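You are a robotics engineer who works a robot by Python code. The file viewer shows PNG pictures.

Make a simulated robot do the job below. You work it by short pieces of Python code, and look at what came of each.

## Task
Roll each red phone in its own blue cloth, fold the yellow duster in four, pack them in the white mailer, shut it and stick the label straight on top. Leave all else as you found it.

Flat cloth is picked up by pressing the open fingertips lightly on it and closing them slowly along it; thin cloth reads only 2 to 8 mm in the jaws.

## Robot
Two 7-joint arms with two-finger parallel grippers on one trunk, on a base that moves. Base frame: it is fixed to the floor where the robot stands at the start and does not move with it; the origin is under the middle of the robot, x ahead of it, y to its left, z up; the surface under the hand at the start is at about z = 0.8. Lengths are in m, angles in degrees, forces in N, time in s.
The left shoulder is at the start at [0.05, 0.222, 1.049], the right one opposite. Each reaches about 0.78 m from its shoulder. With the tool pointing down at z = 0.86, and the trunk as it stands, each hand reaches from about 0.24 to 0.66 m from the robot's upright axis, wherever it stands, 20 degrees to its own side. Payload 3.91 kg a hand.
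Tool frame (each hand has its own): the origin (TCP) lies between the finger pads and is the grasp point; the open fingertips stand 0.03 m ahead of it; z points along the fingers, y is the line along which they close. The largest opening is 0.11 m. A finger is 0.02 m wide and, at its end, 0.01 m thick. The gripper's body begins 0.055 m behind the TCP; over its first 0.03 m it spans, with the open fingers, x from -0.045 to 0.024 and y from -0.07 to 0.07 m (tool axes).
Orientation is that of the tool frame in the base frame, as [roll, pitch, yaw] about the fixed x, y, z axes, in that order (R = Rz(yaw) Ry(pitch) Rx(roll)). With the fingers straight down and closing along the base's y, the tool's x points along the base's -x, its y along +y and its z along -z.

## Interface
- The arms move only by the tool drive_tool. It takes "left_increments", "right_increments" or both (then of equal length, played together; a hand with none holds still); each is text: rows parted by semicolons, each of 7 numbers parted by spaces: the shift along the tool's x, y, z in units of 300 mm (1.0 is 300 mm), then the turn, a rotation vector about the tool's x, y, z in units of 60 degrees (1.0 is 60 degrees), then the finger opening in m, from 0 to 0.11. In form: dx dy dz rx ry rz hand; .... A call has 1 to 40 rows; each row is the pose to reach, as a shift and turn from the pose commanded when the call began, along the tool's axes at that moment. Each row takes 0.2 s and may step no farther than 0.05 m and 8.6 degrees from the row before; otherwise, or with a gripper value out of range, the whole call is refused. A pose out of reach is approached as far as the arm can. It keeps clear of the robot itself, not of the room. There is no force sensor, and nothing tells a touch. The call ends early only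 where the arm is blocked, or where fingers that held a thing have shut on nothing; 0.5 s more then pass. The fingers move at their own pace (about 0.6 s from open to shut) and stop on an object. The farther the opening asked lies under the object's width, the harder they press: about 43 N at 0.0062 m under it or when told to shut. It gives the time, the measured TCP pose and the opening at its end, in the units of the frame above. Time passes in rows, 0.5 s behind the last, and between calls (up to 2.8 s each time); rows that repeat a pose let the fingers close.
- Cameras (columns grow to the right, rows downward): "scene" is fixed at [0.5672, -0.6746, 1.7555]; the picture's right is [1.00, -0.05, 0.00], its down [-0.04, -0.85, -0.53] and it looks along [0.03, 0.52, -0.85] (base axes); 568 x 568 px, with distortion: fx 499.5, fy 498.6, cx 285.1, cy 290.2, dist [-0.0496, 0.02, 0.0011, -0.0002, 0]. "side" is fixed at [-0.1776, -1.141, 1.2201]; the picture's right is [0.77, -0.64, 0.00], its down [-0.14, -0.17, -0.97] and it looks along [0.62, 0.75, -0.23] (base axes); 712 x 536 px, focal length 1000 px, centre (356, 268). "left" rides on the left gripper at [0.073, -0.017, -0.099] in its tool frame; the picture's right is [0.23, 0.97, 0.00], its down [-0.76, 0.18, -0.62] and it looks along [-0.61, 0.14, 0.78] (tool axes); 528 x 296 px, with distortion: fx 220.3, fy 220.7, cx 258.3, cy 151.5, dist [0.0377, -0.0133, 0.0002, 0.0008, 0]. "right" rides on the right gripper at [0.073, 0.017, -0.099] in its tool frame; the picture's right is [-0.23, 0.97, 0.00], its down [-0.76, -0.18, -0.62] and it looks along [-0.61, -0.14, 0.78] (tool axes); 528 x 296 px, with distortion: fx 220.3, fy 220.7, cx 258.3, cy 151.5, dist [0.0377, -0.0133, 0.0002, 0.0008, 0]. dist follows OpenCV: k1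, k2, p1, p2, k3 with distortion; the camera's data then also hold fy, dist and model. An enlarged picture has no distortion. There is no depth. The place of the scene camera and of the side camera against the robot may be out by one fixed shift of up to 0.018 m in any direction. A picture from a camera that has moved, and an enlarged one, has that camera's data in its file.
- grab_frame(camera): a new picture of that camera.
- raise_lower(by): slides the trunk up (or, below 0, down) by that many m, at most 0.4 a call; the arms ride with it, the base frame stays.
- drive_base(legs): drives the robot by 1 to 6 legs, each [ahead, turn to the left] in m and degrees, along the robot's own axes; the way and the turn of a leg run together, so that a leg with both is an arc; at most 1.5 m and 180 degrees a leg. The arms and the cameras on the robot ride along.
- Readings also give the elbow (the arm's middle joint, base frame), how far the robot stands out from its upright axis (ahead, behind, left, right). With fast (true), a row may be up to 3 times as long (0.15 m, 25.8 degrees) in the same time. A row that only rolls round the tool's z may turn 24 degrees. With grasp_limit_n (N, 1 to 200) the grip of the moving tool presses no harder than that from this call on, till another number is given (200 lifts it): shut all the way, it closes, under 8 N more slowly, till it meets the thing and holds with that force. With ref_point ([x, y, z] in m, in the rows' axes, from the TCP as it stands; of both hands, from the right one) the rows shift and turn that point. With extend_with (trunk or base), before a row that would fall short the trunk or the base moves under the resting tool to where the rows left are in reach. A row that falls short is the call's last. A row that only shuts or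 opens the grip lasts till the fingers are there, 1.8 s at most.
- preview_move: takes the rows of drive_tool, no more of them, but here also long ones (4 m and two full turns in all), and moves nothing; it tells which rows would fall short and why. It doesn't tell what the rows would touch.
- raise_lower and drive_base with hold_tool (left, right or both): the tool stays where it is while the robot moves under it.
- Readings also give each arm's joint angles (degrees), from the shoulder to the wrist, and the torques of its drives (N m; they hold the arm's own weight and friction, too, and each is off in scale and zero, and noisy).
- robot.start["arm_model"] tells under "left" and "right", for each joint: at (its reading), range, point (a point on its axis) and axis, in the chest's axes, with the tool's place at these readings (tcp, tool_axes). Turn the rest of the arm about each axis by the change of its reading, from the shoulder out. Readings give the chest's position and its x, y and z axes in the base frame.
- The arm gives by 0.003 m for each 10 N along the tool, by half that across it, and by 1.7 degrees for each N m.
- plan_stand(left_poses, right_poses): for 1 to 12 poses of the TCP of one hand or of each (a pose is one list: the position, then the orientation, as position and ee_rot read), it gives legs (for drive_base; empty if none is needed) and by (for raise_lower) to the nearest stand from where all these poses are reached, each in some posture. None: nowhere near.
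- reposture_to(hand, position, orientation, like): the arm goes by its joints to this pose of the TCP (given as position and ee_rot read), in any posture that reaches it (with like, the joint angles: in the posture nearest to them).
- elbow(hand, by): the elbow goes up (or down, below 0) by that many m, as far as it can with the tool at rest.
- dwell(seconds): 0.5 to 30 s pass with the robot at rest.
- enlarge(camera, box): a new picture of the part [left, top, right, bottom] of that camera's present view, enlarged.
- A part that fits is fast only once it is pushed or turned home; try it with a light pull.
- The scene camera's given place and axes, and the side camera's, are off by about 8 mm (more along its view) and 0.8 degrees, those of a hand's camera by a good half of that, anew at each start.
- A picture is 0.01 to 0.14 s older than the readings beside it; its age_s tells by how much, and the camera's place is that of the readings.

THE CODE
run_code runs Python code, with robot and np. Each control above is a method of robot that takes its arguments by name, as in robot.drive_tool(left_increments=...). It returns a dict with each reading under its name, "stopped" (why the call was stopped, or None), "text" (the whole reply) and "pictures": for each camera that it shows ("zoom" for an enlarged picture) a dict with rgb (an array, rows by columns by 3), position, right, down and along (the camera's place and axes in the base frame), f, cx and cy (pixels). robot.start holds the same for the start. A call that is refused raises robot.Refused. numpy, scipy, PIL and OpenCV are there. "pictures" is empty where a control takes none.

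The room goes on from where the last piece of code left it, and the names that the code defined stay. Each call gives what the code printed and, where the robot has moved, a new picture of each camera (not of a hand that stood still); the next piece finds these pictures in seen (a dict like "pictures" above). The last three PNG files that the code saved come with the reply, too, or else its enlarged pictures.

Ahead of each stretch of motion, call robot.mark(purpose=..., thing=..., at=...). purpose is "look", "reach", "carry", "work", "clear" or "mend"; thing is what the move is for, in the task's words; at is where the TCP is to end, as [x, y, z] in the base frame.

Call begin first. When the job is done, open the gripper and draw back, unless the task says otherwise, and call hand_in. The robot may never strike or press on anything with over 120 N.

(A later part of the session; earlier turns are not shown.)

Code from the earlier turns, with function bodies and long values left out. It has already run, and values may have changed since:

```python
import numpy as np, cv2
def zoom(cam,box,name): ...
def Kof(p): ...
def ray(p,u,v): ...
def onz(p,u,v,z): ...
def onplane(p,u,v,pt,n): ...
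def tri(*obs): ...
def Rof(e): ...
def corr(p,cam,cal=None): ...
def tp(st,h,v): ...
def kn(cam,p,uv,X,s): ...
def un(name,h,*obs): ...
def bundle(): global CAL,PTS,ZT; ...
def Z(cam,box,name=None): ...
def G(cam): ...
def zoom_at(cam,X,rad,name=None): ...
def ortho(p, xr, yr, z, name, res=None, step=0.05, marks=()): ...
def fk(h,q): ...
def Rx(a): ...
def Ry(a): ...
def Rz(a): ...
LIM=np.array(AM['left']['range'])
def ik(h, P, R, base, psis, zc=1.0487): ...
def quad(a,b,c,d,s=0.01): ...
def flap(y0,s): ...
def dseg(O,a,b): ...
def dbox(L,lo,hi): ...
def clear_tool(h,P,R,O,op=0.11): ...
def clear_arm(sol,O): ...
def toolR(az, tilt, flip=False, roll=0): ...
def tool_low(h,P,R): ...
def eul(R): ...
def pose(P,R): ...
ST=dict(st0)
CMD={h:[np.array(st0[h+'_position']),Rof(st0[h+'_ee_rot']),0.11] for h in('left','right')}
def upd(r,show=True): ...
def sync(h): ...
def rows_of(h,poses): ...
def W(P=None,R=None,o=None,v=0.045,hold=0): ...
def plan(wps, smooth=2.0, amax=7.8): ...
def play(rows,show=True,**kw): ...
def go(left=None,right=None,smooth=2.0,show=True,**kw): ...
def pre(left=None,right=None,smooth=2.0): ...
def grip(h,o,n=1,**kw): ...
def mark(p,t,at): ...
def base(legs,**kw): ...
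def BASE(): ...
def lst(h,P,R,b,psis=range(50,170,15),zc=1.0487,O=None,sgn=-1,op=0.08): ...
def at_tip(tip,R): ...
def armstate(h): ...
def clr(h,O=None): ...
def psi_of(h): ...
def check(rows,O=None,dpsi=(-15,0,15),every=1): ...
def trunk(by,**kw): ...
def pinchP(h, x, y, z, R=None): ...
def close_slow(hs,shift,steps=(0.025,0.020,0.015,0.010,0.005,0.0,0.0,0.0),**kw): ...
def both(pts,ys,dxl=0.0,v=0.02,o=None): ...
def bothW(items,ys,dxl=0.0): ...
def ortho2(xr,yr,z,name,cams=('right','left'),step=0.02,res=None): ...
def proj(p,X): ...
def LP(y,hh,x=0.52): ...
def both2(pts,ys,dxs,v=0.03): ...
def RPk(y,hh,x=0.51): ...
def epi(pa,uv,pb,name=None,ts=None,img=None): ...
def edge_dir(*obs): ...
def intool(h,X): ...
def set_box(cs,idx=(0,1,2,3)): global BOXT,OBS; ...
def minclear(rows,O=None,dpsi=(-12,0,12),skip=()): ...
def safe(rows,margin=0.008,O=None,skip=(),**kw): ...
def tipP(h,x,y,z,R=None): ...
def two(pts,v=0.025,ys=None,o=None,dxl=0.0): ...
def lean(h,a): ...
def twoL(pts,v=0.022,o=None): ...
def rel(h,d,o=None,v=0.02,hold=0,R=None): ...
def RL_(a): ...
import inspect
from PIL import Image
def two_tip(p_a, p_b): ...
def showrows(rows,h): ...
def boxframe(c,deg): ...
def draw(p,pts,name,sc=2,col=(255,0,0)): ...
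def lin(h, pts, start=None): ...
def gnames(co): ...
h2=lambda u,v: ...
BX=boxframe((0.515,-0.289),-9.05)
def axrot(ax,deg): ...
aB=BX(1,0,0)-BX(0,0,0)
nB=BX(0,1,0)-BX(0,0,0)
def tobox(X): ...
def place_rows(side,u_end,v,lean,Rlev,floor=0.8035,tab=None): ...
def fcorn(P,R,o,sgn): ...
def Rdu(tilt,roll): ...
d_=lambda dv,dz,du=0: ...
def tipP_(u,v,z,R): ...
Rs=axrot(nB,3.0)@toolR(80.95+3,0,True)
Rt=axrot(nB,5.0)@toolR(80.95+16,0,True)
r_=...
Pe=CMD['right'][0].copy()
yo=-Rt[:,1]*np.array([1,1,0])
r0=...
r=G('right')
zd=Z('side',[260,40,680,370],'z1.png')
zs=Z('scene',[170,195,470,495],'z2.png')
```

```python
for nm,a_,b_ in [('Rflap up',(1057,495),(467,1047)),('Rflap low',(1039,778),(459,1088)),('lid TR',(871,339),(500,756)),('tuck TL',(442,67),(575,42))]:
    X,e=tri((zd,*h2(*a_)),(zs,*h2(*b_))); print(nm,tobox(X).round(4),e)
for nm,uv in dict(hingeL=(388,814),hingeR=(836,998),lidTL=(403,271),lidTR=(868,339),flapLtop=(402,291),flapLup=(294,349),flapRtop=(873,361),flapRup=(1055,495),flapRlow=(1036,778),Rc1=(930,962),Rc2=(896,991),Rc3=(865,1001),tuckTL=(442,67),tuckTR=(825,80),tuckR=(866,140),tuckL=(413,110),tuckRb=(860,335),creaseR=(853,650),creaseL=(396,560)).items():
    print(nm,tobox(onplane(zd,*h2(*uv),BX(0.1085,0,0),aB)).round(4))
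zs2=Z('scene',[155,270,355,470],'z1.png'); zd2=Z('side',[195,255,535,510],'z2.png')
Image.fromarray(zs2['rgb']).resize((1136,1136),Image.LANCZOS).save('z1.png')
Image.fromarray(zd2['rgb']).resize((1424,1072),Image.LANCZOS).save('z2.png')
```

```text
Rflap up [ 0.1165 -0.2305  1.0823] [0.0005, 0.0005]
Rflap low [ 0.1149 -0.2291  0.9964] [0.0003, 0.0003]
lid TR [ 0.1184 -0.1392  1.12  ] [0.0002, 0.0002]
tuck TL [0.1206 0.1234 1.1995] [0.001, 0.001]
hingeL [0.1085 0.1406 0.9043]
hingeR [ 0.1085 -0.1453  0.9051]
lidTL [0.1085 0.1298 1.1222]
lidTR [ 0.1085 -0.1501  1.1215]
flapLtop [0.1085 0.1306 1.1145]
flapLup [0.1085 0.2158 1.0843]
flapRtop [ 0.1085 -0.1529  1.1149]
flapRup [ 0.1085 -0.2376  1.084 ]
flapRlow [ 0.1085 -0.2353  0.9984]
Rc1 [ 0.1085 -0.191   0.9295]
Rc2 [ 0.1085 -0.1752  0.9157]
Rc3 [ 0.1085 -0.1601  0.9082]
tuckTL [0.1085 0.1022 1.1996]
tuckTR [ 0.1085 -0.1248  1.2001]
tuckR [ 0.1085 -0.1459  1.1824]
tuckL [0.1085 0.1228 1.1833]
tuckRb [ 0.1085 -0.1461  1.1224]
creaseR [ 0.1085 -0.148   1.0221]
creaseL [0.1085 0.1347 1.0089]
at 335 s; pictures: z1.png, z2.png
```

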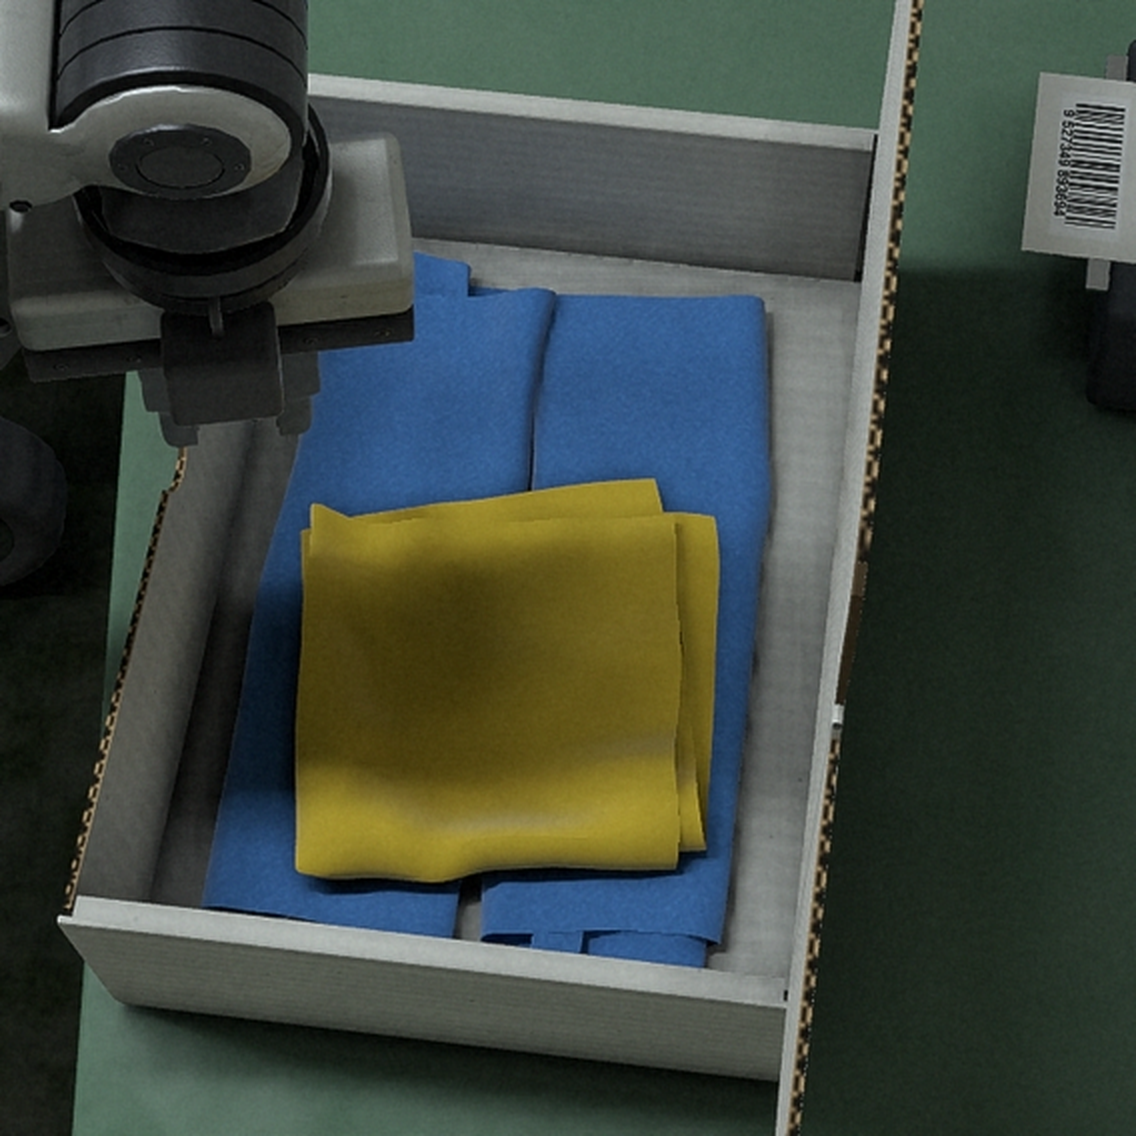

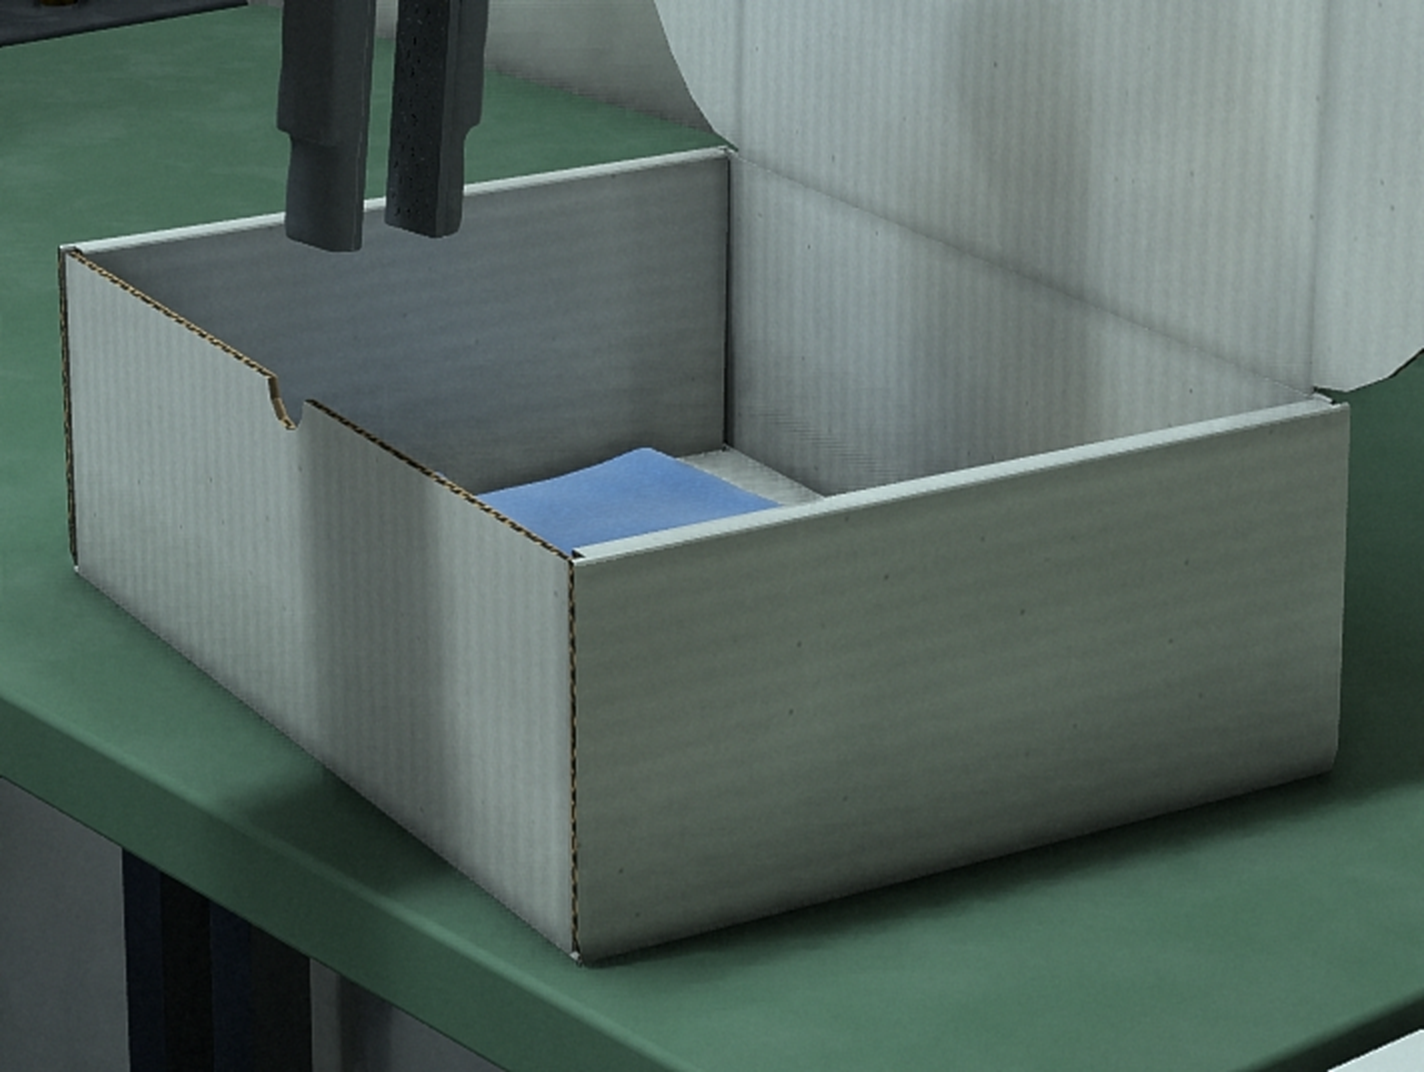

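```python
s=G('scene'); r=G('right'); l=G('left')
for uv in [(0,537),(100,533),(250,526),(470,515)]:
    print('white edge',onz(s,*uv,0.8).round(3))
for nm,uv,z in [('wheel R hub',(135,360),0.1),('wheel R out',(135,376),0.1),('hip out',(50,228),0.75),('knee',(178,305),0.3)]:
    print(nm,onz(s,*uv,z).round(3))
Image.fromarray(r['rgb']).resize((1056,592),Image.LANCZOS).save('z1.png')
st=robot.start['pictures']
a_=np.vstack([np.hstack([st['left']['rgb'],st['right']['rgb']]),np.hstack([l['rgb'],r['rgb']])])
Image.fromarray(a_).save('z2.png')
Image.fromarray(st['scene']['rgb']).resize((1136,1136),Image.LANCZOS).save('z3.png')
print(robot.start['text'][:1500])
```

```text
white edge [ 0.082 -0.569  0.8  ]
white edge [ 0.258 -0.568  0.8  ]
white edge [ 0.52  -0.566  0.8  ]
white edge [ 0.911 -0.567  0.8  ]
wheel R hub [0.069 0.075 0.1  ]
wheel R out [0.076 0.013 0.1  ]
hip out [0.004 0.164 0.75 ]
knee [0.253 0.181 0.3  ]
clock: 0.0
left_position: [0.4623, 0.173, 1.0271]
left_ee_rot: [180.0, -0.1, 180.0]
left_opening: 0.11
left_joint angles: [119.1, 36.5, -100.0, 88.2, -66.9, 98.4, -128.6]
left_joint torques: [12.31, -1.07, 5.93, -2.46, 0.12, 0.06, 0.06]
left_elbow: [0.271, 0.383, 1.168]
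right_position: [0.3543, -0.5542, 1.0306]
right_ee_rot: [-179.9, 0.1, -180.0]
right_opening: 0.11
right_joint angles: [120.3, 5.5, 91.0, 77.5, 59.7, 92.6, 96.5]
right_joint torques: [11.24, -4.42, -5.63, -4.18, -0.29, 0.22, 0.18]
right_elbow: [0.304, -0.271, 1.197]
trunk travel left (down, up): [-0.291, 0.192]
robot x, y, heading: [0.0017, -0.0013, 0.3]
stands out: [0.51, 0.29, 0.45, 0.62]
chest position: [0.0, 0.0, 1.0487]
chest axes: [[1.0, 0.0, 0.0], [0.0, 1.0, 0.0], [0.0, 0.0, 1.0]]
at 335 s; pictures: z1.png, z2.png, z3.png
```

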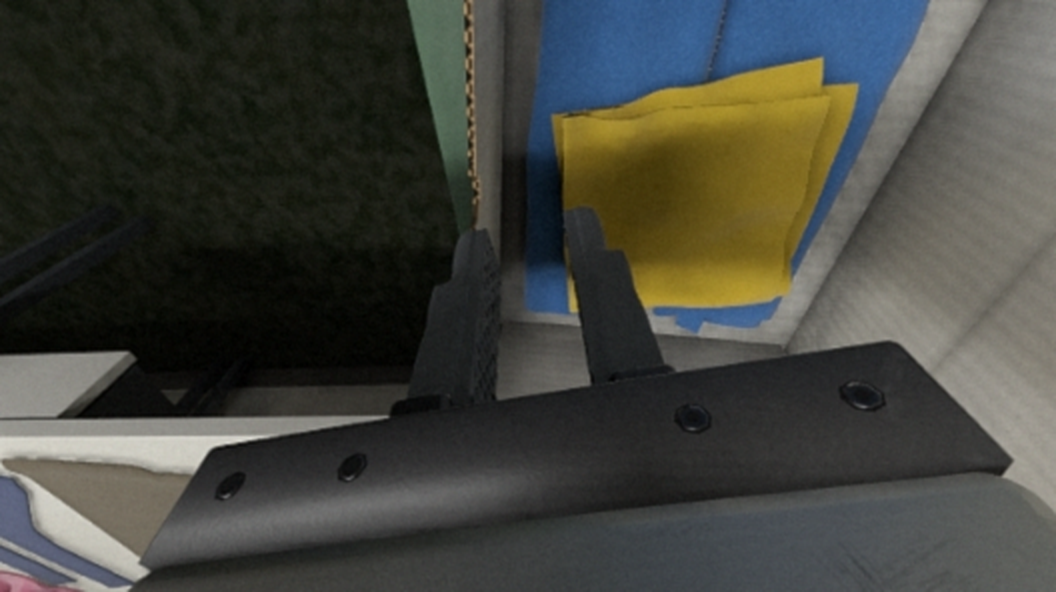

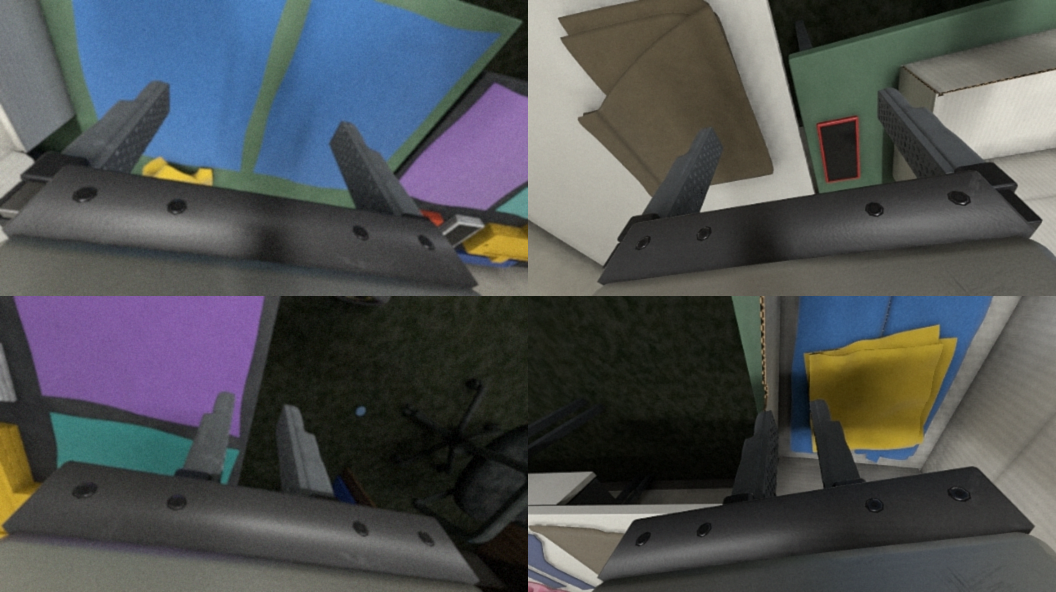

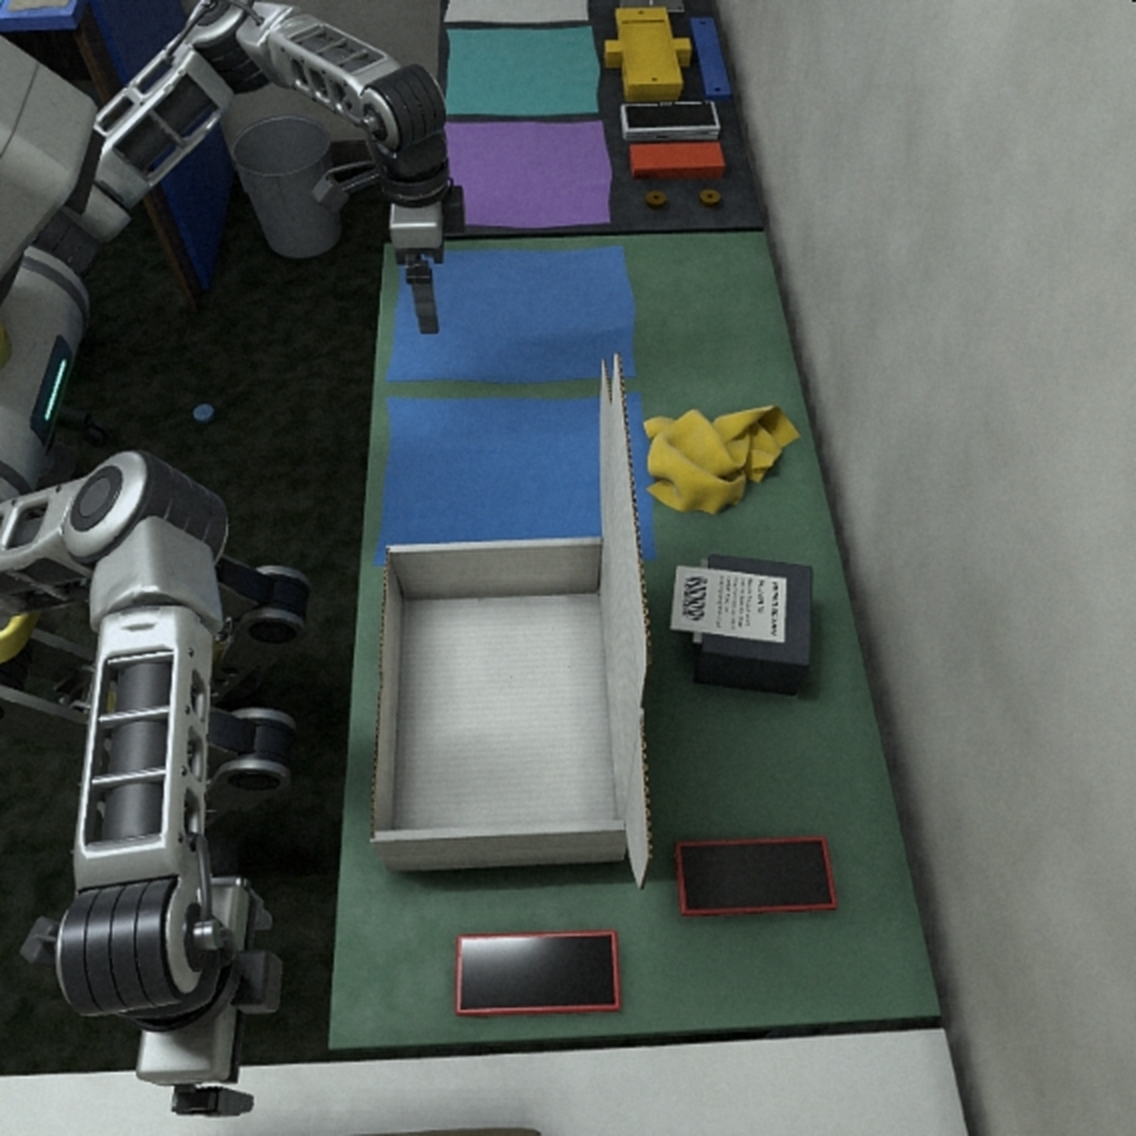

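```python
z=Z('right',[0,80,200,296],'z1.png')
im=(255*(z['rgb']/255.)**0.55).astype(np.uint8)
Image.fromarray(im).resize((1056,592),Image.LANCZOS).save('z1.png')
im=(255*(r['rgb']/255.)**0.5).astype(np.uint8)
Image.fromarray(im).resize((1056,592),Image.LANCZOS).save('z2.png')
im=(255*(s['rgb']/255.)**0.55).astype(np.uint8)
Image.fromarray(im).resize((1136,1136),Image.LANCZOS).save('z3.png')
for uv in [(66,176),(30,208),(0,177),(0,209),(140,208),(55,103),(0,135),(70,112)]:
    print(uv,[onz(r,*uv,z_).round(3).tolist() for z_ in (0.8,0.7,0.6,0.3,0.0)])
```

```text
(66, 176) [[0.04, -0.443, 0.8], [-0.114, -0.536, 0.7], [-0.267, -0.628, 0.6], [-0.729, -0.906, 0.3], [-1.19, -1.184, 0.0]]
(30, 208) [[-0.113, -0.535, 0.8], [-0.325, -0.662, 0.7], [-0.536, -0.789, 0.6], [-1.171, -1.17, 0.3], [-1.806, -1.552, 0.0]]
(0, 177) [[-0.102, -0.442, 0.8], [-0.309, -0.534, 0.7], [-0.516, -0.626, 0.6], [-1.138, -0.903, 0.3], [-1.759, -1.179, 0.0]]
(0, 209) [[-0.194, -0.538, 0.8], [-0.436, -0.667, 0.7], [-0.678, -0.795, 0.6], [-1.404, -1.18, 0.3], [-2.13, -1.566, 0.0]]
(140, 208) [[0.143, -0.537, 0.8], [0.028, -0.664, 0.7], [-0.087, -0.792, 0.6], [-0.433, -1.175, 0.3], [-0.778, -1.559, 0.0]]
(55, 103) [[0.124, -0.303, 0.8], [0.001, -0.343, 0.7], [-0.121, -0.383, 0.6], [-0.489, -0.503, 0.3], [-0.856, -0.623, 0.0]]
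(0, 135) [[-0.013, -0.35, 0.8], [-0.188, -0.408, 0.7], [-0.362, -0.466, 0.6], [-0.884, -0.639, 0.3], [-1.406, -0.812, 0.0]]
(70, 112) [[0.137, -0.318, 0.8], [0.019, -0.364, 0.7], [-0.098, -0.409, 0.6], [-0.451, -0.546, 0.3], [-0.804, -0.682, 0.0]]
at 335 s; pictures: z1.png, z2.png, z3.png
```

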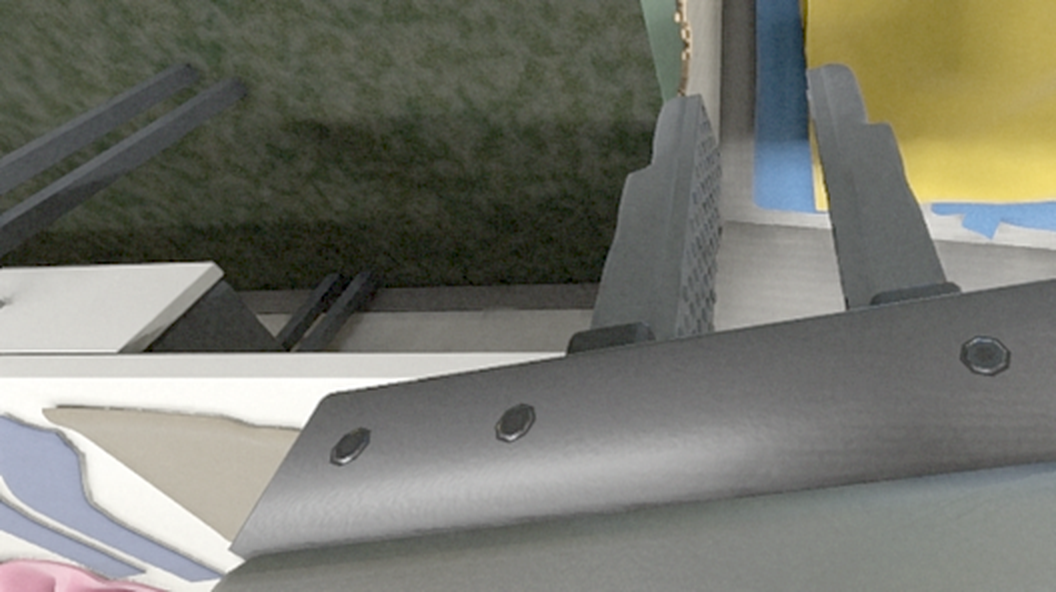

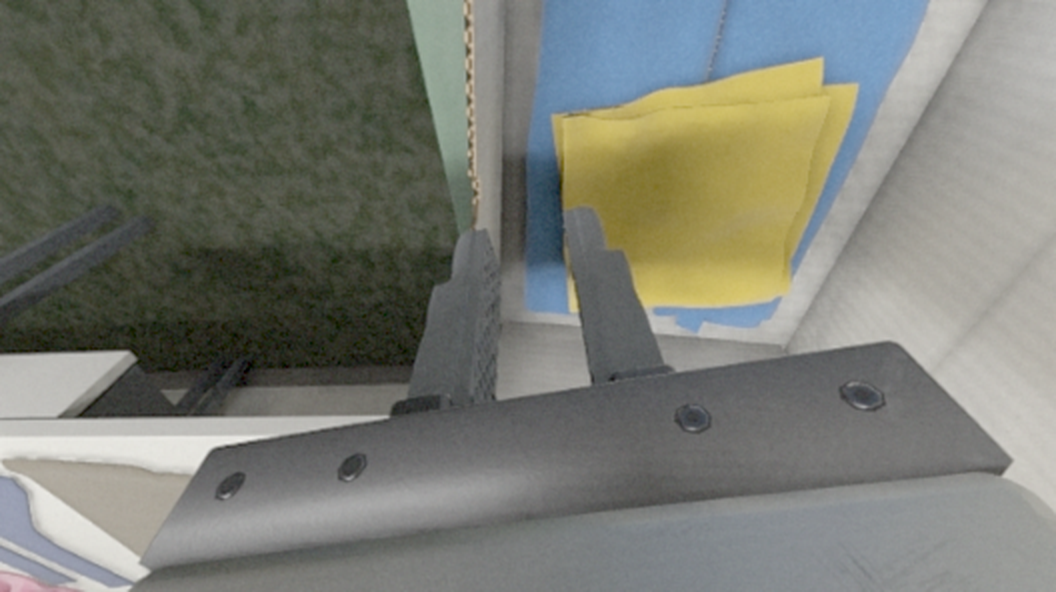

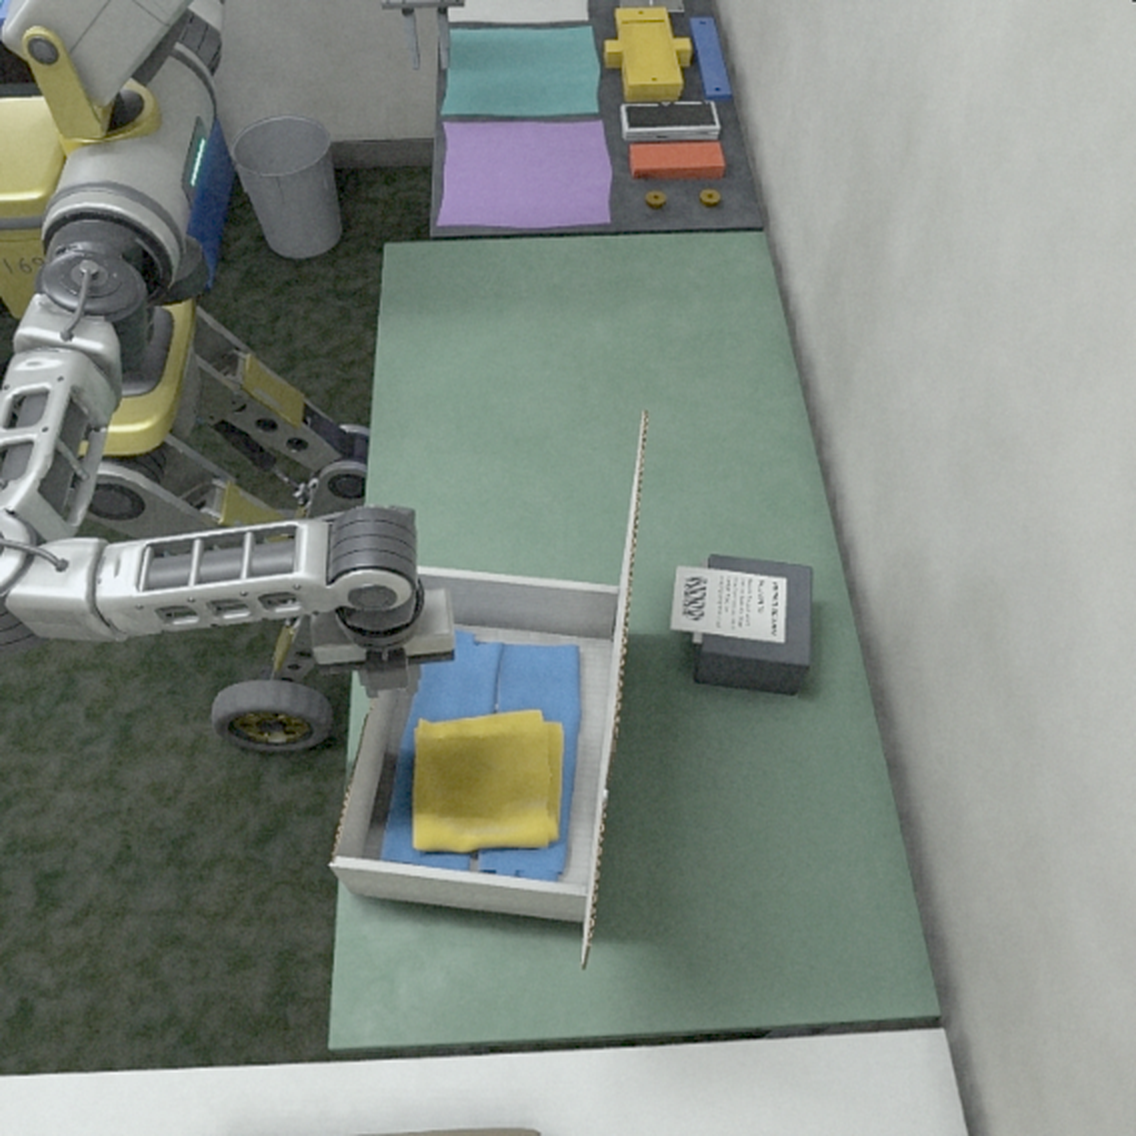

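```python
o=ik('right',CMD['right'][0],CMD['right'][1],BASE(),[80,90],zc=1.109)
print(BASE(),len(o),o[:2])
print(LIM)
print(psi_of('right'),psi_of('left'))
import dis
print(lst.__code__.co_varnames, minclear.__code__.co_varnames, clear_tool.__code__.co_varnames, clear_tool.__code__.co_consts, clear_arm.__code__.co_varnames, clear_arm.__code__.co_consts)
```

```text
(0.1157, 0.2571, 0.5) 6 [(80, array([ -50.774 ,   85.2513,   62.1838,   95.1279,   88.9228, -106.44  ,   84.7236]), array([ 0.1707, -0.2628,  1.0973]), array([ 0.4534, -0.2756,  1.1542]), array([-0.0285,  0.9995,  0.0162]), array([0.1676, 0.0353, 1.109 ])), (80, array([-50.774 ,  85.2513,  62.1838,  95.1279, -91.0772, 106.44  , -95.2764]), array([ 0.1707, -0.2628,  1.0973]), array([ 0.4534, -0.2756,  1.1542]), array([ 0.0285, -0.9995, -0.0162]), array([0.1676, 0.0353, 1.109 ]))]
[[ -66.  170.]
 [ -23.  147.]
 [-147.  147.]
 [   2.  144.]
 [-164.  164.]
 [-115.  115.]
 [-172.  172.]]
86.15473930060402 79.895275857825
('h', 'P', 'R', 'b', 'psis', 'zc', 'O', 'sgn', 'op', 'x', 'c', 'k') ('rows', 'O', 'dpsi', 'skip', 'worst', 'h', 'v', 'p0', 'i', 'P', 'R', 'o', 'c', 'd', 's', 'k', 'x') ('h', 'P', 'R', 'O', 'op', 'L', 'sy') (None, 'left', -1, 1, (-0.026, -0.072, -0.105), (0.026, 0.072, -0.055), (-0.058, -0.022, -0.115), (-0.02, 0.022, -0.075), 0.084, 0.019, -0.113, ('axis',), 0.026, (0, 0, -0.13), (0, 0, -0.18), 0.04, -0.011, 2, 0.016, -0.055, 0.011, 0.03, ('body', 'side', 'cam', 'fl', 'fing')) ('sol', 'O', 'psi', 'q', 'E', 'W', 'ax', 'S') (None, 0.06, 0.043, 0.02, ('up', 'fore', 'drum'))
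at 335 s; pictures: none, as the robot has not moved
```

```python
zv=np.array([0,0,1.0])
HU,HZ=0.1115,0.903; LL=0.217; TL=0.079; CV=0.140
def lidax(phi):
    p=np.radians(phi); return -np.sin(p)*aB+np.cos(p)*zv, -np.cos(p)*aB-np.sin(p)*zv
def flapax(s,phi,beta):
    el,en=lidax(phi); b=np.radians(beta)
    ef=s*np.cos(b)*nB+np.sin(b)*en; fn=-s*np.sin(b)*nB+np.cos(b)*en   # fn: flap's inner normal
    return el,ef,fn
def flappt(s,phi,beta,l,w):
    el,ef,fn=flapax(s,phi,beta); return BX(HU,s*CV,HZ)+l*el+w*ef
def flaptool(s,phi,beta,gam,cam,l=0.16,w=0.062,back=0.0):
    # cam=+1: camera toward the crease side
    el,ef,fn=flapax(s,phi,beta); g=np.radians(gam)
    z=-(np.cos(g)*ef+np.sin(g)*el); x=cam*(-np.sin(g)*ef+np.cos(g)*el)
    R=np.column_stack([x,np.cross(z,x),z])
    return flappt(s,phi,beta,l,w)-(0.03+back)*z,R
def sols(h,P,R,b,zc,psis=range(20,170,10)):
    out=[]
    for x in ik(h,P,R,b,list(psis),zc=zc):
        q=x[1]
        if q[5]>0 and q[2]<0: out.append((x[0],np.minimum(q-LIM[:,0],LIM[:,1]-q).min(),q,x[2],x[3]))
    return out
def stand(ub,vb=0,dh=0): p=BX(ub,vb,0); return (p[0],p[1],-9.05+dh)
traj=[(-1.8,0,0.04),(-1.8,0,0),(0,45,0),(5,92,0),(30,94,0),(55,94,0),(55,94,0.035)]
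for gam in (55,72,88):
  for cam in (1,-1):
    for ub,zc in ((-0.44,1.16),(-0.44,1.23),(-0.47,1.16),(-0.47,1.23)):
        res=[]
        for phi,beta,bk in traj:
            P,R=flaptool(-1,phi,beta,gam,cam,back=bk)
            so=sols('right',P,R,stand(ub),zc)
            if so:
                x=max(so,key=lambda x:x[1]); res.append('%3d/p%3d/J7%4d'%(x[1],x[0],x[2][6]))
            else: res.append('     none      ')
        print(gam,cam,ub,zc,' '.join(res))
```

```text
55 1 -0.44 1.16  28/p110/J7 -78  31/p100/J7 -72  37/p 80/J7   3  18/p 90/J7  82      none         9/p 20/J7  79   6/p 20/J7  83
55 1 -0.44 1.23  32/p100/J7 -76  37/p100/J7 -75  34/p 70/J7   1  17/p 80/J7  79   2/p 20/J7  44  22/p 20/J7  95  20/p 20/J7  97
55 1 -0.47 1.16  21/p110/J7 -83  28/p110/J7 -80  44/p 80/J7   0  25/p 90/J7  78   1/p 20/J7  33  12/p 20/J7  75   8/p 20/J7  79
55 1 -0.47 1.23  29/p110/J7 -84  33/p110/J7 -83  42/p 70/J7  -1  23/p 80/J7  76   7/p 20/J7  42  25/p 20/J7  92  22/p 20/J7  95
55 -1 -0.44 1.16  28/p110/J7 101  31/p100/J7 107      none        18/p 90/J7 -97      none         9/p 20/J7-100   6/p 20/J7 -96
55 -1 -0.44 1.23  32/p100/J7 103  37/p100/J7 104   5/p 20/J7 164  17/p 80/J7-100   2/p 20/J7-135  22/p 20/J7 -84  20/p 20/J7 -82
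55 -1 -0.47 1.16  21/p110/J7  96  28/p110/J7  99   4/p120/J7 167  25/p 90/J7-101   1/p 20/J7-146  12/p 20/J7-104   8/p 20/J7-100
55 -1 -0.47 1.23  29/p110/J7  95  33/p110/J7  96   8/p 20/J7 161  23/p 80/J7-103   7/p 20/J7-137  25/p 20/J7 -87  22/p 20/J7 -84
72 1 -0.44 1.16  24/p110/J7 -69  29/p110/J7 -67  40/p100/J7   1  32/p110/J7  73   1/p 60/J7  74      none            none      
72 1 -0.44 1.23  31/p110/J7 -68  32/p100/J7 -64  41/p100/J7   3  29/p100/J7  77   3/p 80/J7  93  10/p 20/J7  70   6/p 20/J7  75
72 1 -0.47 1.16  21/p120/J7 -78  25/p110/J7 -72  39/p100/J7  -2  36/p110/J7  68   6/p 70/J7  80   3/p 20/J7  51      none      
72 1 -0.47 1.23  28/p110/J7 -74  33/p110/J7 -72  42/p100/J7  -1  37/p100/J7  72   9/p 90/J7  98  14/p 20/J7  65   8/p 20/J7  68
72 -1 -0.44 1.16  24/p110/J7 110  29/p110/J7 112   3/p130/J7 168  32/p110/J7-106   1/p 60/J7-105      none            none      
72 -1 -0.44 1.23  31/p110/J7 111  32/p100/J7 115      none        29/p100/J7-102   3/p 80/J7 -86  10/p 20/J7-109   6/p 20/J7-104
72 -1 -0.47 1.16  21/p120/J7 101  25/p110/J7 107   6/p130/J7 165  36/p110/J7-111   6/p 70/J7 -99   3/p 20/J7-128      none      
72 -1 -0.47 1.23  28/p110/J7 105  33/p110/J7 107   3/p130/J7 168  37/p100/J7-107   9/p 90/J7 -81  14/p 20/J7-114   8/p 20/J7-111
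88 1 -0.44 1.16  21/p120/J7 -65  24/p120/J7 -62  28/p110/J7  -2  32/p110/J7  59  10/p 80/J7  86      none            none      
88 1 -0.44 1.23  25/p110/J7 -59  30/p110/J7 -57  32/p110/J7   0  34/p110/J7  63  10/p 70/J7  80   4/p 20/J7  50      none      
88 1 -0.47 1.16  17/p120/J7 -72  23/p120/J7 -69  26/p110/J7  -7  32/p110/J7  54  16/p 80/J7  81      none            none      
88 1 -0.47 1.23  25/p120/J7 -68  27/p110/J7 -64  34/p110/J7  -4  35/p110/J7  58  16/p 70/J7  77   6/p 20/J7  46   1/p 20/J7  47
88 -1 -0.44 1.16  21/p120/J7 114  24/p120/J7 117   3/p140/J7 165  32/p110/J7-120  10/p 80/J7 -93      none            none      
88 -1 -0.44 1.23  25/p110/J7 120  30/p110/J7 122   1/p140/J7 168  34/p110/J7-116  10/p 70/J7 -99   4/p 20/J7-129      none      
88 -1 -0.47 1.16  17/p120/J7 107  23/p120/J7 110   5/p130/J7 166  32/p110/J7-125  16/p 80/J7 -98      none            none      
88 -1 -0.47 1.23  25/p120/J7 111  27/p110/J7 115   3/p140/J7 164  35/p110/J7-121  16/p 70/J7-102   6/p 20/J7-133   1/p 20/J7-132
at 335 s; pictures: none, as the robot has not moved
```

```python
GAM,GL,GW=50,0.145,0.068
def ft(s,phi,beta,back=0): return flaptool(s,phi,beta,GAM,1,GL,GW,back)
def show(h,lab,P,R,b,zc):
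    so=sols(h,P,R,b,zc,range(20,150,10))
    if not so: print('   ',h,lab,'NONE'); return
    ok=[x for x in so if x[1]>4]
    x=max(so,key=lambda x:x[1]); print('   ',h[0],lab,'best %d at psi %d'%(x[1],x[0]),'ok psi',(ok[0][0],ok[-1][0]) if ok else None,x[2].round(0),'dist %.3f'%np.linalg.norm(x[4]-ik(h,P,R,b,[x[0]],zc=zc)[0][5]))
for zc in (1.11,1.18):
    print('zc',zc)
    b1=stand(-0.45,0.03); b2=stand(-0.61,0.03)
    for h,s_ in (('right',-1),('left',1)):
        for phi,beta,bk in [(-1.8,0,0.05),(-1.8,0,0),(0,45,0),(3,80,0),(5,92,0)]: show(h,('s1',phi,beta,bk),*ft(s_,phi,beta,bk),b1,zc)
        for phi,beta,bk in [(5,92,0),(30,92,0),(50,92,0),(50,92,0.05)]: show(h,('s2',phi,beta,bk),*ft(s_,phi,beta,bk),b2,zc)
    for lab,u_,z_,t_ in [('tuck0',-0.07,1.12,15),('tuck1',-0.04,1.0,0),('tuck2',-0.07,0.94,18),('home',-0.10,0.906,15)]:
        R=axrot(nB,-t_)@toolR(-99.05,0,True); show('right',lab,tipP_(u_,-0.03,z_,R),R,b2,zc)
```

```text
zc 1.11
    r ('s1', -1.8, 0, 0.05) best 15 at psi 120 ok psi (70, 130) [ 116.   32. -130.   32.  -17.  100.  -89.] dist 0.574
    r ('s1', -1.8, 0, 0) best 25 at psi 110 ok psi (50, 130) [ 112.   37. -118.   46.  -27.   90.  -83.] dist 0.555
    r ('s1', 0, 45, 0) best 39 at psi 70 ok psi (30, 110) [ 80.  62. -56. 104. -86.  75.  -3.] dist 0.391
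    r ('s1', 3, 80, 0) best 18 at psi 70 ok psi (50, 120) [  78.   52.  -54.  125. -119.   92.   53.] dist 0.305
    r ('s1', 5, 92, 0) best 16 at psi 80 ok psi (60, 130) [  89.   48.  -70.  127. -123.   96.   74.] dist 0.295
    r ('s2', 5, 92, 0) best 46 at psi 100 ok psi (40, 140) [ 108.   35. -100.   88. -114.   66.   62.] dist 0.448
    r ('s2', 30, 92, 0) best 3 at psi 130 ok psi None [ 124.   32. -140.  117. -160.   61.  124.] dist 0.341
    r ('s2', 50, 92, 0) best 20 at psi 40 ok psi (20, 110) [ 19.  29. -38. 116. 143.  51.  66.] dist 0.345
    r ('s2', 50, 92, 0.05) best 18 at psi 20 ok psi (20, 110) [  2.  18. -24. 126. 143.  44.  49.] dist 0.303
    l ('s1', -1.8, 0, 0.05) best 23 at psi 110 ok psi (50, 130) [ 116.   33. -118.   44.  -26.   92.  -79.] dist 0.557
    l ('s1', -1.8, 0, 0) best 30 at psi 110 ok psi (40, 130) [ 113.   34. -117.   54.  -28.   83.  -77.] dist 0.541
    l ('s1', 0, 45, 0) best 36 at psi 70 ok psi (30, 120) [ 81.  54. -58. 107. -93.  76.   7.] dist 0.380
    l ('s1', 3, 80, 0) best 20 at psi 80 ok psi (60, 140) [  91.   44.  -70.  123. -118.   90.   65.] dist 0.314
    l ('s1', 5, 92, 0) best 20 at psi 100 ok psi (70, 140) [ 111.   38.  -94.  123. -116.   87.   89.] dist 0.313
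    l ('s2', 5, 92, 0) best 45 at psi 100 ok psi (40, 140) [ 106.   26.  -98.   85. -116.   70.   67.] dist 0.460
    l ('s2', 30, 92, 0) best 9 at psi 130 ok psi (110, 140) [ 120.   22. -133.  113. -154.   67.  124.] dist 0.357
    l ('s2', 50, 92, 0) best 27 at psi 20 ok psi (20, 100) [ 15.  12. -34. 112. 137.  49.  54.] dist 0.360
    l ('s2', 50, 92, 0.05) best 22 at psi 20 ok psi (20, 100) [  9.  15. -38. 122. 133.  53.  55.] dist 0.321
    r tuck0 best 28 at psi 120 ok psi (80, 140) [ 128.   12. -110.   66.  -63.   87.  139.] dist 0.513
    r tuck1 best 25 at psi 120 ok psi (70, 140) [ 112.    3. -115.   45.  -58.   89.  127.] dist 0.556
    r tuck2 best 18 at psi 80 ok psi (50, 140) [  87.   21.  -78.   87. -110.   93.  153.] dist 0.454
    r home best 15 at psi 70 ok psi (60, 140) [  76.   21.  -70.   92. -117.   99.  154.] dist 0.435
zc 1.18
    r ('s1', -1.8, 0, 0.05) best 23 at psi 110 ok psi (50, 130) [ 108.   39. -118.   42.  -29.   91.  -89.] dist 0.561
    r ('s1', -1.8, 0, 0) best 30 at psi 110 ok psi (40, 130) [ 105.   40. -117.   51.  -30.   83.  -86.] dist 0.546
    r ('s1', 0, 45, 0) best 36 at psi 60 ok psi (20, 110) [ 53.  56. -34. 108. -99.  78.  -6.] dist 0.378
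    r ('s1', 3, 80, 0) best 15 at psi 50 ok psi (30, 120) [  46.   41.  -32.  128. -139.   99.   41.] dist 0.291
    r ('s1', 5, 92, 0) best 13 at psi 70 ok psi (50, 130) [  66.   46.  -60.  130. -140.   98.   70.] dist 0.283
    r ('s2', 5, 92, 0) best 41 at psi 100 ok psi (40, 130) [ 101.   36. -102.   91. -123.   62.   68.] dist 0.440
    right ('s2', 30, 92, 0) NONE
    r ('s2', 50, 92, 0) best 35 at psi 30 ok psi (20, 120) [  9.  22. -32. 106. 128.  39.  73.] dist 0.384
    r ('s2', 50, 92, 0.05) best 28 at psi 20 ok psi (20, 120) [ -3.  18. -26. 115. 126.  35.  67.] dist 0.347
    l ('s1', -1.8, 0, 0.05) best 29 at psi 110 ok psi (40, 130) [ 110.   37. -117.   52.  -29.   83.  -81.] dist 0.543
    l ('s1', -1.8, 0, 0) best 36 at psi 100 ok psi (30, 130) [ 101.   38. -104.   58.  -40.   78.  -76.] dist 0.532
    l ('s1', 0, 45, 0) best 33 at psi 60 ok psi (20, 120) [  58.   49.  -41.  110. -105.   78.    4.] dist 0.367
    l ('s1', 3, 80, 0) best 17 at psi 70 ok psi (40, 130) [  70.   42.  -62.  126. -134.   92.   61.] dist 0.300
    l ('s1', 5, 92, 0) best 17 at psi 90 ok psi (60, 140) [  92.   38.  -88.  126. -132.   91.   89.] dist 0.301
    l ('s2', 5, 92, 0) best 40 at psi 100 ok psi (50, 140) [  99.   27. -100.   87. -124.   66.   73.] dist 0.452
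    l ('s2', 30, 92, 0) best 3 at psi 140 ok psi None [ 115.   13. -144.  109. -161.   67.  139.] dist 0.371
    l ('s2', 50, 92, 0) best 39 at psi 30 ok psi (20, 110) [ 16.  18. -43. 103. 124.  48.  77.] dist 0.397
    l ('s2', 50, 92, 0.05) best 32 at psi 20 ok psi (20, 110) [  4.  16. -39. 112. 120.  46.  72.] dist 0.362
    r tuck0 best 27 at psi 120 ok psi (70, 140) [ 124.   15. -113.   76.  -68.   78.  145.] dist 0.487
    r tuck1 best 29 at psi 110 ok psi (50, 140) [ 102.    6. -108.   51.  -70.   85.  132.] dist 0.546
    r tuck2 best 20 at psi 70 ok psi (30, 140) [  73.   20.  -72.   87. -123.   92.  151.] dist 0.453
    r home best 17 at psi 70 ok psi (30, 140) [  69.   21.  -73.   91. -123.   92.  154.] dist 0.439
at 335 s; pictures: none, as the robot has not moved
```

```python
def sols(h,P,R,b,zc,psis=range(20,170,10),sg=-1):
    out=[]
    for x in ik(h,P,R,b,list(psis),zc=zc):
        q=x[1]
        if q[5]*sg>0 and q[2]<0: out.append((x[0],np.minimum(q-LIM[:,0],LIM[:,1]-q).min(),q,x[2],x[3]))
    return out
def ft(s,phi,beta,back=0,bt=None):
    bt=beta if bt is None else bt
    P,R=flaptool(s,phi,bt,GAM,-1,GL,GW,back)
    return P+flappt(s,phi,beta,0.157,0.078)-flappt(s,phi,bt,0.157,0.078),R
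def labR(pitch,camside,az=-10.6):
    a=np.array([np.cos(np.radians(az)),np.sin(np.radians(az)),0]); n=np.array([-a[1],a[0],0])
    z=a*np.cos(np.radians(pitch))-zv*np.sin(np.radians(pitch)); x=camside*n
    return np.column_stack([x,np.cross(z,x),z])
for ub,zc in ((-0.53,1.11),(-0.53,1.18)):
    print(ub,'zc',zc)
    b1=stand(ub,0.015)
    for h,s_ in (('right',-1),('left',1)):
        for phi,beta,bk,bt in [(-1.8,0,0.05,32),(-1.8,0,0,32),(0,45,0,45),(2,70,0,70),(5,92,0,92),(20,92,0,92),(35,92,0,92),(47,92,0,92),(47,92,0.045,92)]: show(h,(phi,beta,bk),*ft(s_,phi,beta,bk,bt),b1,zc)
    for lab,u_,z_,t_ in [('tuck0',-0.07,1.12,15),('tuck1',-0.04,1.0,0),('tuck2',-0.07,0.94,18),('home',-0.10,0.906,15)]:
        R=axrot(nB,-t_)@toolR(-99.05,0,True); show('right',lab,tipP_(u_,-0.03,z_,R),R,b1,zc)
    for cs in (-1,1):
        R=labR(35,cs); show('left',('pick',cs),np.array([0.723,-0.148,0.869])-0.03*R[:,2],R,b1,zc)
        R=labR(30,cs); show('left',('place',cs),BX(-0.04,0,0.915)-0.03*R[:,2],R,b1,zc)
```

```text
-0.53 zc 1.11
    r (-1.8, 0, 0.05) best 35 at psi 90 ok psi (20, 120) [108.  37. -95.  45. 127. -80. -49.] dist 0.557
    r (-1.8, 0, 0) best 39 at psi 90 ok psi (20, 120) [103.  35. -93.  45. 124. -75. -48.] dist 0.556
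    r (0, 45, 0) best 53 at psi 90 ok psi (20, 120) [106.  51. -94.  84. 108. -61. -14.] dist 0.463
    r (2, 70, 0) best 41 at psi 80 ok psi (20, 120) [ 93.  50. -75. 103.  72. -72.  34.] dist 0.397
    r (5, 92, 0) best 35 at psi 100 ok psi (40, 140) [111.  41. -99. 109.  64. -74.  75.] dist 0.374
    r (20, 92, 0) best 17 at psi 60 ok psi (20, 130) [ 58.  38. -51. 127.  21. -96.  61.] dist 0.298
    r (35, 92, 0) best 8 at psi 20 ok psi (20, 130) [ 15.  14. -26. 135. -17. -77.  31.] dist 0.261
    r (47, 92, 0) best 11 at psi 20 ok psi (20, 120) [  1.  19. -29. 132. -37. -53.  46.] dist 0.274
    r (47, 92, 0.045) best 4 at psi 20 ok psi (20, 120) [ -5.  22. -33. 140. -42. -57.  50.] dist 0.238
    l (-1.8, 0, 0.05) best 38 at psi 90 ok psi (20, 120) [108.  37. -94.  49. 125. -77. -45.] dist 0.550
    l (-1.8, 0, 0) best 41 at psi 90 ok psi (20, 120) [102.  33. -92.  48. 122. -72. -44.] dist 0.550
    l (0, 45, 0) best 54 at psi 90 ok psi (20, 120) [105.  48. -92.  85. 105. -60.  -8.] dist 0.459
    l (2, 70, 0) best 41 at psi 80 ok psi (20, 130) [ 93.  45. -74. 103.  70. -74.  38.] dist 0.397
    l (5, 92, 0) best 37 at psi 100 ok psi (40, 140) [110.  36. -97. 107.  63. -77.  77.] dist 0.381
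    l (20, 92, 0) best 19 at psi 70 ok psi (20, 140) [ 70.  37. -65. 125.  24. -95.  72.] dist 0.306
    l (35, 92, 0) best 11 at psi 20 ok psi (20, 130) [ 18.  12. -32. 133. -22. -79.  34.] dist 0.271
    l (47, 92, 0) best 13 at psi 20 ok psi (20, 130) [  5.  17. -36. 130. -42. -58.  50.] dist 0.284
    l (47, 92, 0.045) best 6 at psi 20 ok psi (20, 100) [  1.  21. -41. 138. -47. -63.  52.] dist 0.250
    r tuck0 best 29 at psi 130 ok psi (90, 140) [ 140.   16. -115.   87.  125.  -80.  -30.] dist 0.453
    r tuck1 best 32 at psi 120 ok psi (80, 140) [ 119.   13. -114.   76.  122.  -83.  -35.] dist 0.487
    r tuck2 best 38 at psi 110 ok psi (70, 140) [ 111.   22. -106.  105.   89.  -75.   -7.] dist 0.387
    r home best 33 at psi 110 ok psi (70, 140) [ 108.   23. -108.  110.   87.  -73.   -3.] dist 0.369
    l ('pick', -1) best 41 at psi 50 ok psi (20, 100) [ 54.  20. -49.  71.  16. -55. 131.] dist 0.500
    l ('place', -1) best 26 at psi 120 ok psi (20, 140) [ 105.    5. -121.  114.   35.  -84. -146.] dist 0.351
    l ('pick', 1) best 50 at psi 90 ok psi (20, 130) [ 78.  28. -92.  71.  31. -46. -22.] dist 0.500
    l ('place', 1) best 26 at psi 110 ok psi (20, 140) [  98.    9. -114.  114.   30.  -88.   27.] dist 0.351
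-0.53 zc 1.18
    r (-1.8, 0, 0.05) best 40 at psi 90 ok psi (20, 120) [100.  42. -93.  53. 124. -72. -50.] dist 0.543
    r (-1.8, 0, 0) best 43 at psi 80 ok psi (20, 120) [ 89.  37. -79.  50. 112. -72. -48.] dist 0.547
    r (0, 45, 0) best 55 at psi 90 ok psi (20, 120) [ 96.  53. -91.  87. 102. -54. -13.] dist 0.452
    r (2, 70, 0) best 38 at psi 70 ok psi (20, 120) [ 71.  48. -59. 106.  59. -73.  32.] dist 0.385
    r (5, 92, 0) best 32 at psi 90 ok psi (20, 130) [ 92.  43. -89. 111.  49. -77.  75.] dist 0.364
    r (20, 92, 0) best 18 at psi 20 ok psi (20, 130) [ 24.  12. -24. 126.  -6. -89.  28.] dist 0.302
    r (35, 92, 0) best 14 at psi 20 ok psi (20, 120) [  5.  17. -27. 129. -24. -62.  39.] dist 0.288
    r (47, 92, 0) best 21 at psi 20 ok psi (20, 120) [ -5.  20. -30. 122. -50. -43.  62.] dist 0.317
    r (47, 92, 0.045) best 14 at psi 20 ok psi (20, 110) [-11.  24. -34. 129. -56. -47.  66.] dist 0.286
    l (-1.8, 0, 0.05) best 42 at psi 90 ok psi (20, 120) [100.  41. -92.  56. 122. -69. -45.] dist 0.535
    l (-1.8, 0, 0) best 45 at psi 80 ok psi (20, 120) [ 89.  36. -79.  53. 110. -70. -43.] dist 0.541
    l (0, 45, 0) best 55 at psi 90 ok psi (20, 120) [ 95.  50. -91.  88.  98. -54.  -8.] dist 0.448
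    l (2, 70, 0) best 38 at psi 70 ok psi (20, 130) [ 72.  44. -61. 106.  56. -75.  36.] dist 0.386
    l (5, 92, 0) best 34 at psi 90 ok psi (20, 140) [ 92.  37. -89. 109.  48. -80.  78.] dist 0.371
    l (20, 92, 0) best 20 at psi 20 ok psi (20, 130) [ 26.   9. -29. 124. -10. -90.  31.] dist 0.311
    l (35, 92, 0) best 16 at psi 20 ok psi (20, 130) [  9.  15. -34. 127. -29. -66.  43.] dist 0.297
    l (47, 92, 0) best 23 at psi 20 ok psi (20, 120) [ -0.  19. -37. 121. -54. -49.  65.] dist 0.325
    l (47, 92, 0.045) best 16 at psi 20 ok psi (20, 100) [ -5.  24. -42. 127. -59. -54.  68.] dist 0.296
    r tuck0 best 36 at psi 120 ok psi (80, 140) [ 129.   20. -109.   95.  111.  -78.  -20.] dist 0.423
    r tuck1 best 34 at psi 110 ok psi (70, 140) [ 107.   15. -107.   79.  109.  -81.  -30.] dist 0.476
    r tuck2 best 37 at psi 100 ok psi (60, 140) [  95.   23. -102.  105.   74.  -77.   -5.] dist 0.386
    r home best 35 at psi 100 ok psi (50, 140) [  92.   23. -105.  109.   72.  -76.   -1.] dist 0.374
    l ('pick', -1) best 38 at psi 50 ok psi (20, 130) [ 50.  18. -51.  63.  11. -45. 134.] dist 0.521
    l ('place', -1) best 25 at psi 20 ok psi (20, 140) [ 21.   2. -54. 109. -29. -82. 141.] dist 0.374
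    l ('pick', 1) best 47 at psi 90 ok psi (20, 130) [ 70.  24. -93.  63.  23. -39. -16.] dist 0.521
    l ('place', 1) best 29 at psi 30 ok psi (20, 140) [ 28.   7. -60. 109. -24. -85. -32.] dist 0.374
at 335 s; pictures: none, as the robot has not moved
```

```python
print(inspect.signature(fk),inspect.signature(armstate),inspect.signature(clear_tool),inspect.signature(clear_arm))
o=fk('right',np.array(ST['right_joint angles']))
print(type(o),[np.array(x).round(3) for x in o])
print(ST['left_joint angles'],ST['right_joint angles'],ST['chest position'])
```

```text
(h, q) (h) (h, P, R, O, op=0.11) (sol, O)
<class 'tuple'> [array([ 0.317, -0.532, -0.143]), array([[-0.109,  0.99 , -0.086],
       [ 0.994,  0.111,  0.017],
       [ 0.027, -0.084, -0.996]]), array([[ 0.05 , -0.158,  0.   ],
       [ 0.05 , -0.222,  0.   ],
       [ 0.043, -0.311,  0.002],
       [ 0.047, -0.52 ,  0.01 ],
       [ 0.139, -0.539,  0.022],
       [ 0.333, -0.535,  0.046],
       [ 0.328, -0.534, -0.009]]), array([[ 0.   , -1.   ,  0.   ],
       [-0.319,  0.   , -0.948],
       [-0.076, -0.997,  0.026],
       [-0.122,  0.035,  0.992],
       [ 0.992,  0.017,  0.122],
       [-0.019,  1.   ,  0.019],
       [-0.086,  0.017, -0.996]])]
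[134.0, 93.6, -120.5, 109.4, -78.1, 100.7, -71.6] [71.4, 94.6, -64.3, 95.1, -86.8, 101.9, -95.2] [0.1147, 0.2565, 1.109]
at 335 s; pictures: none, as the robot has not moved
```

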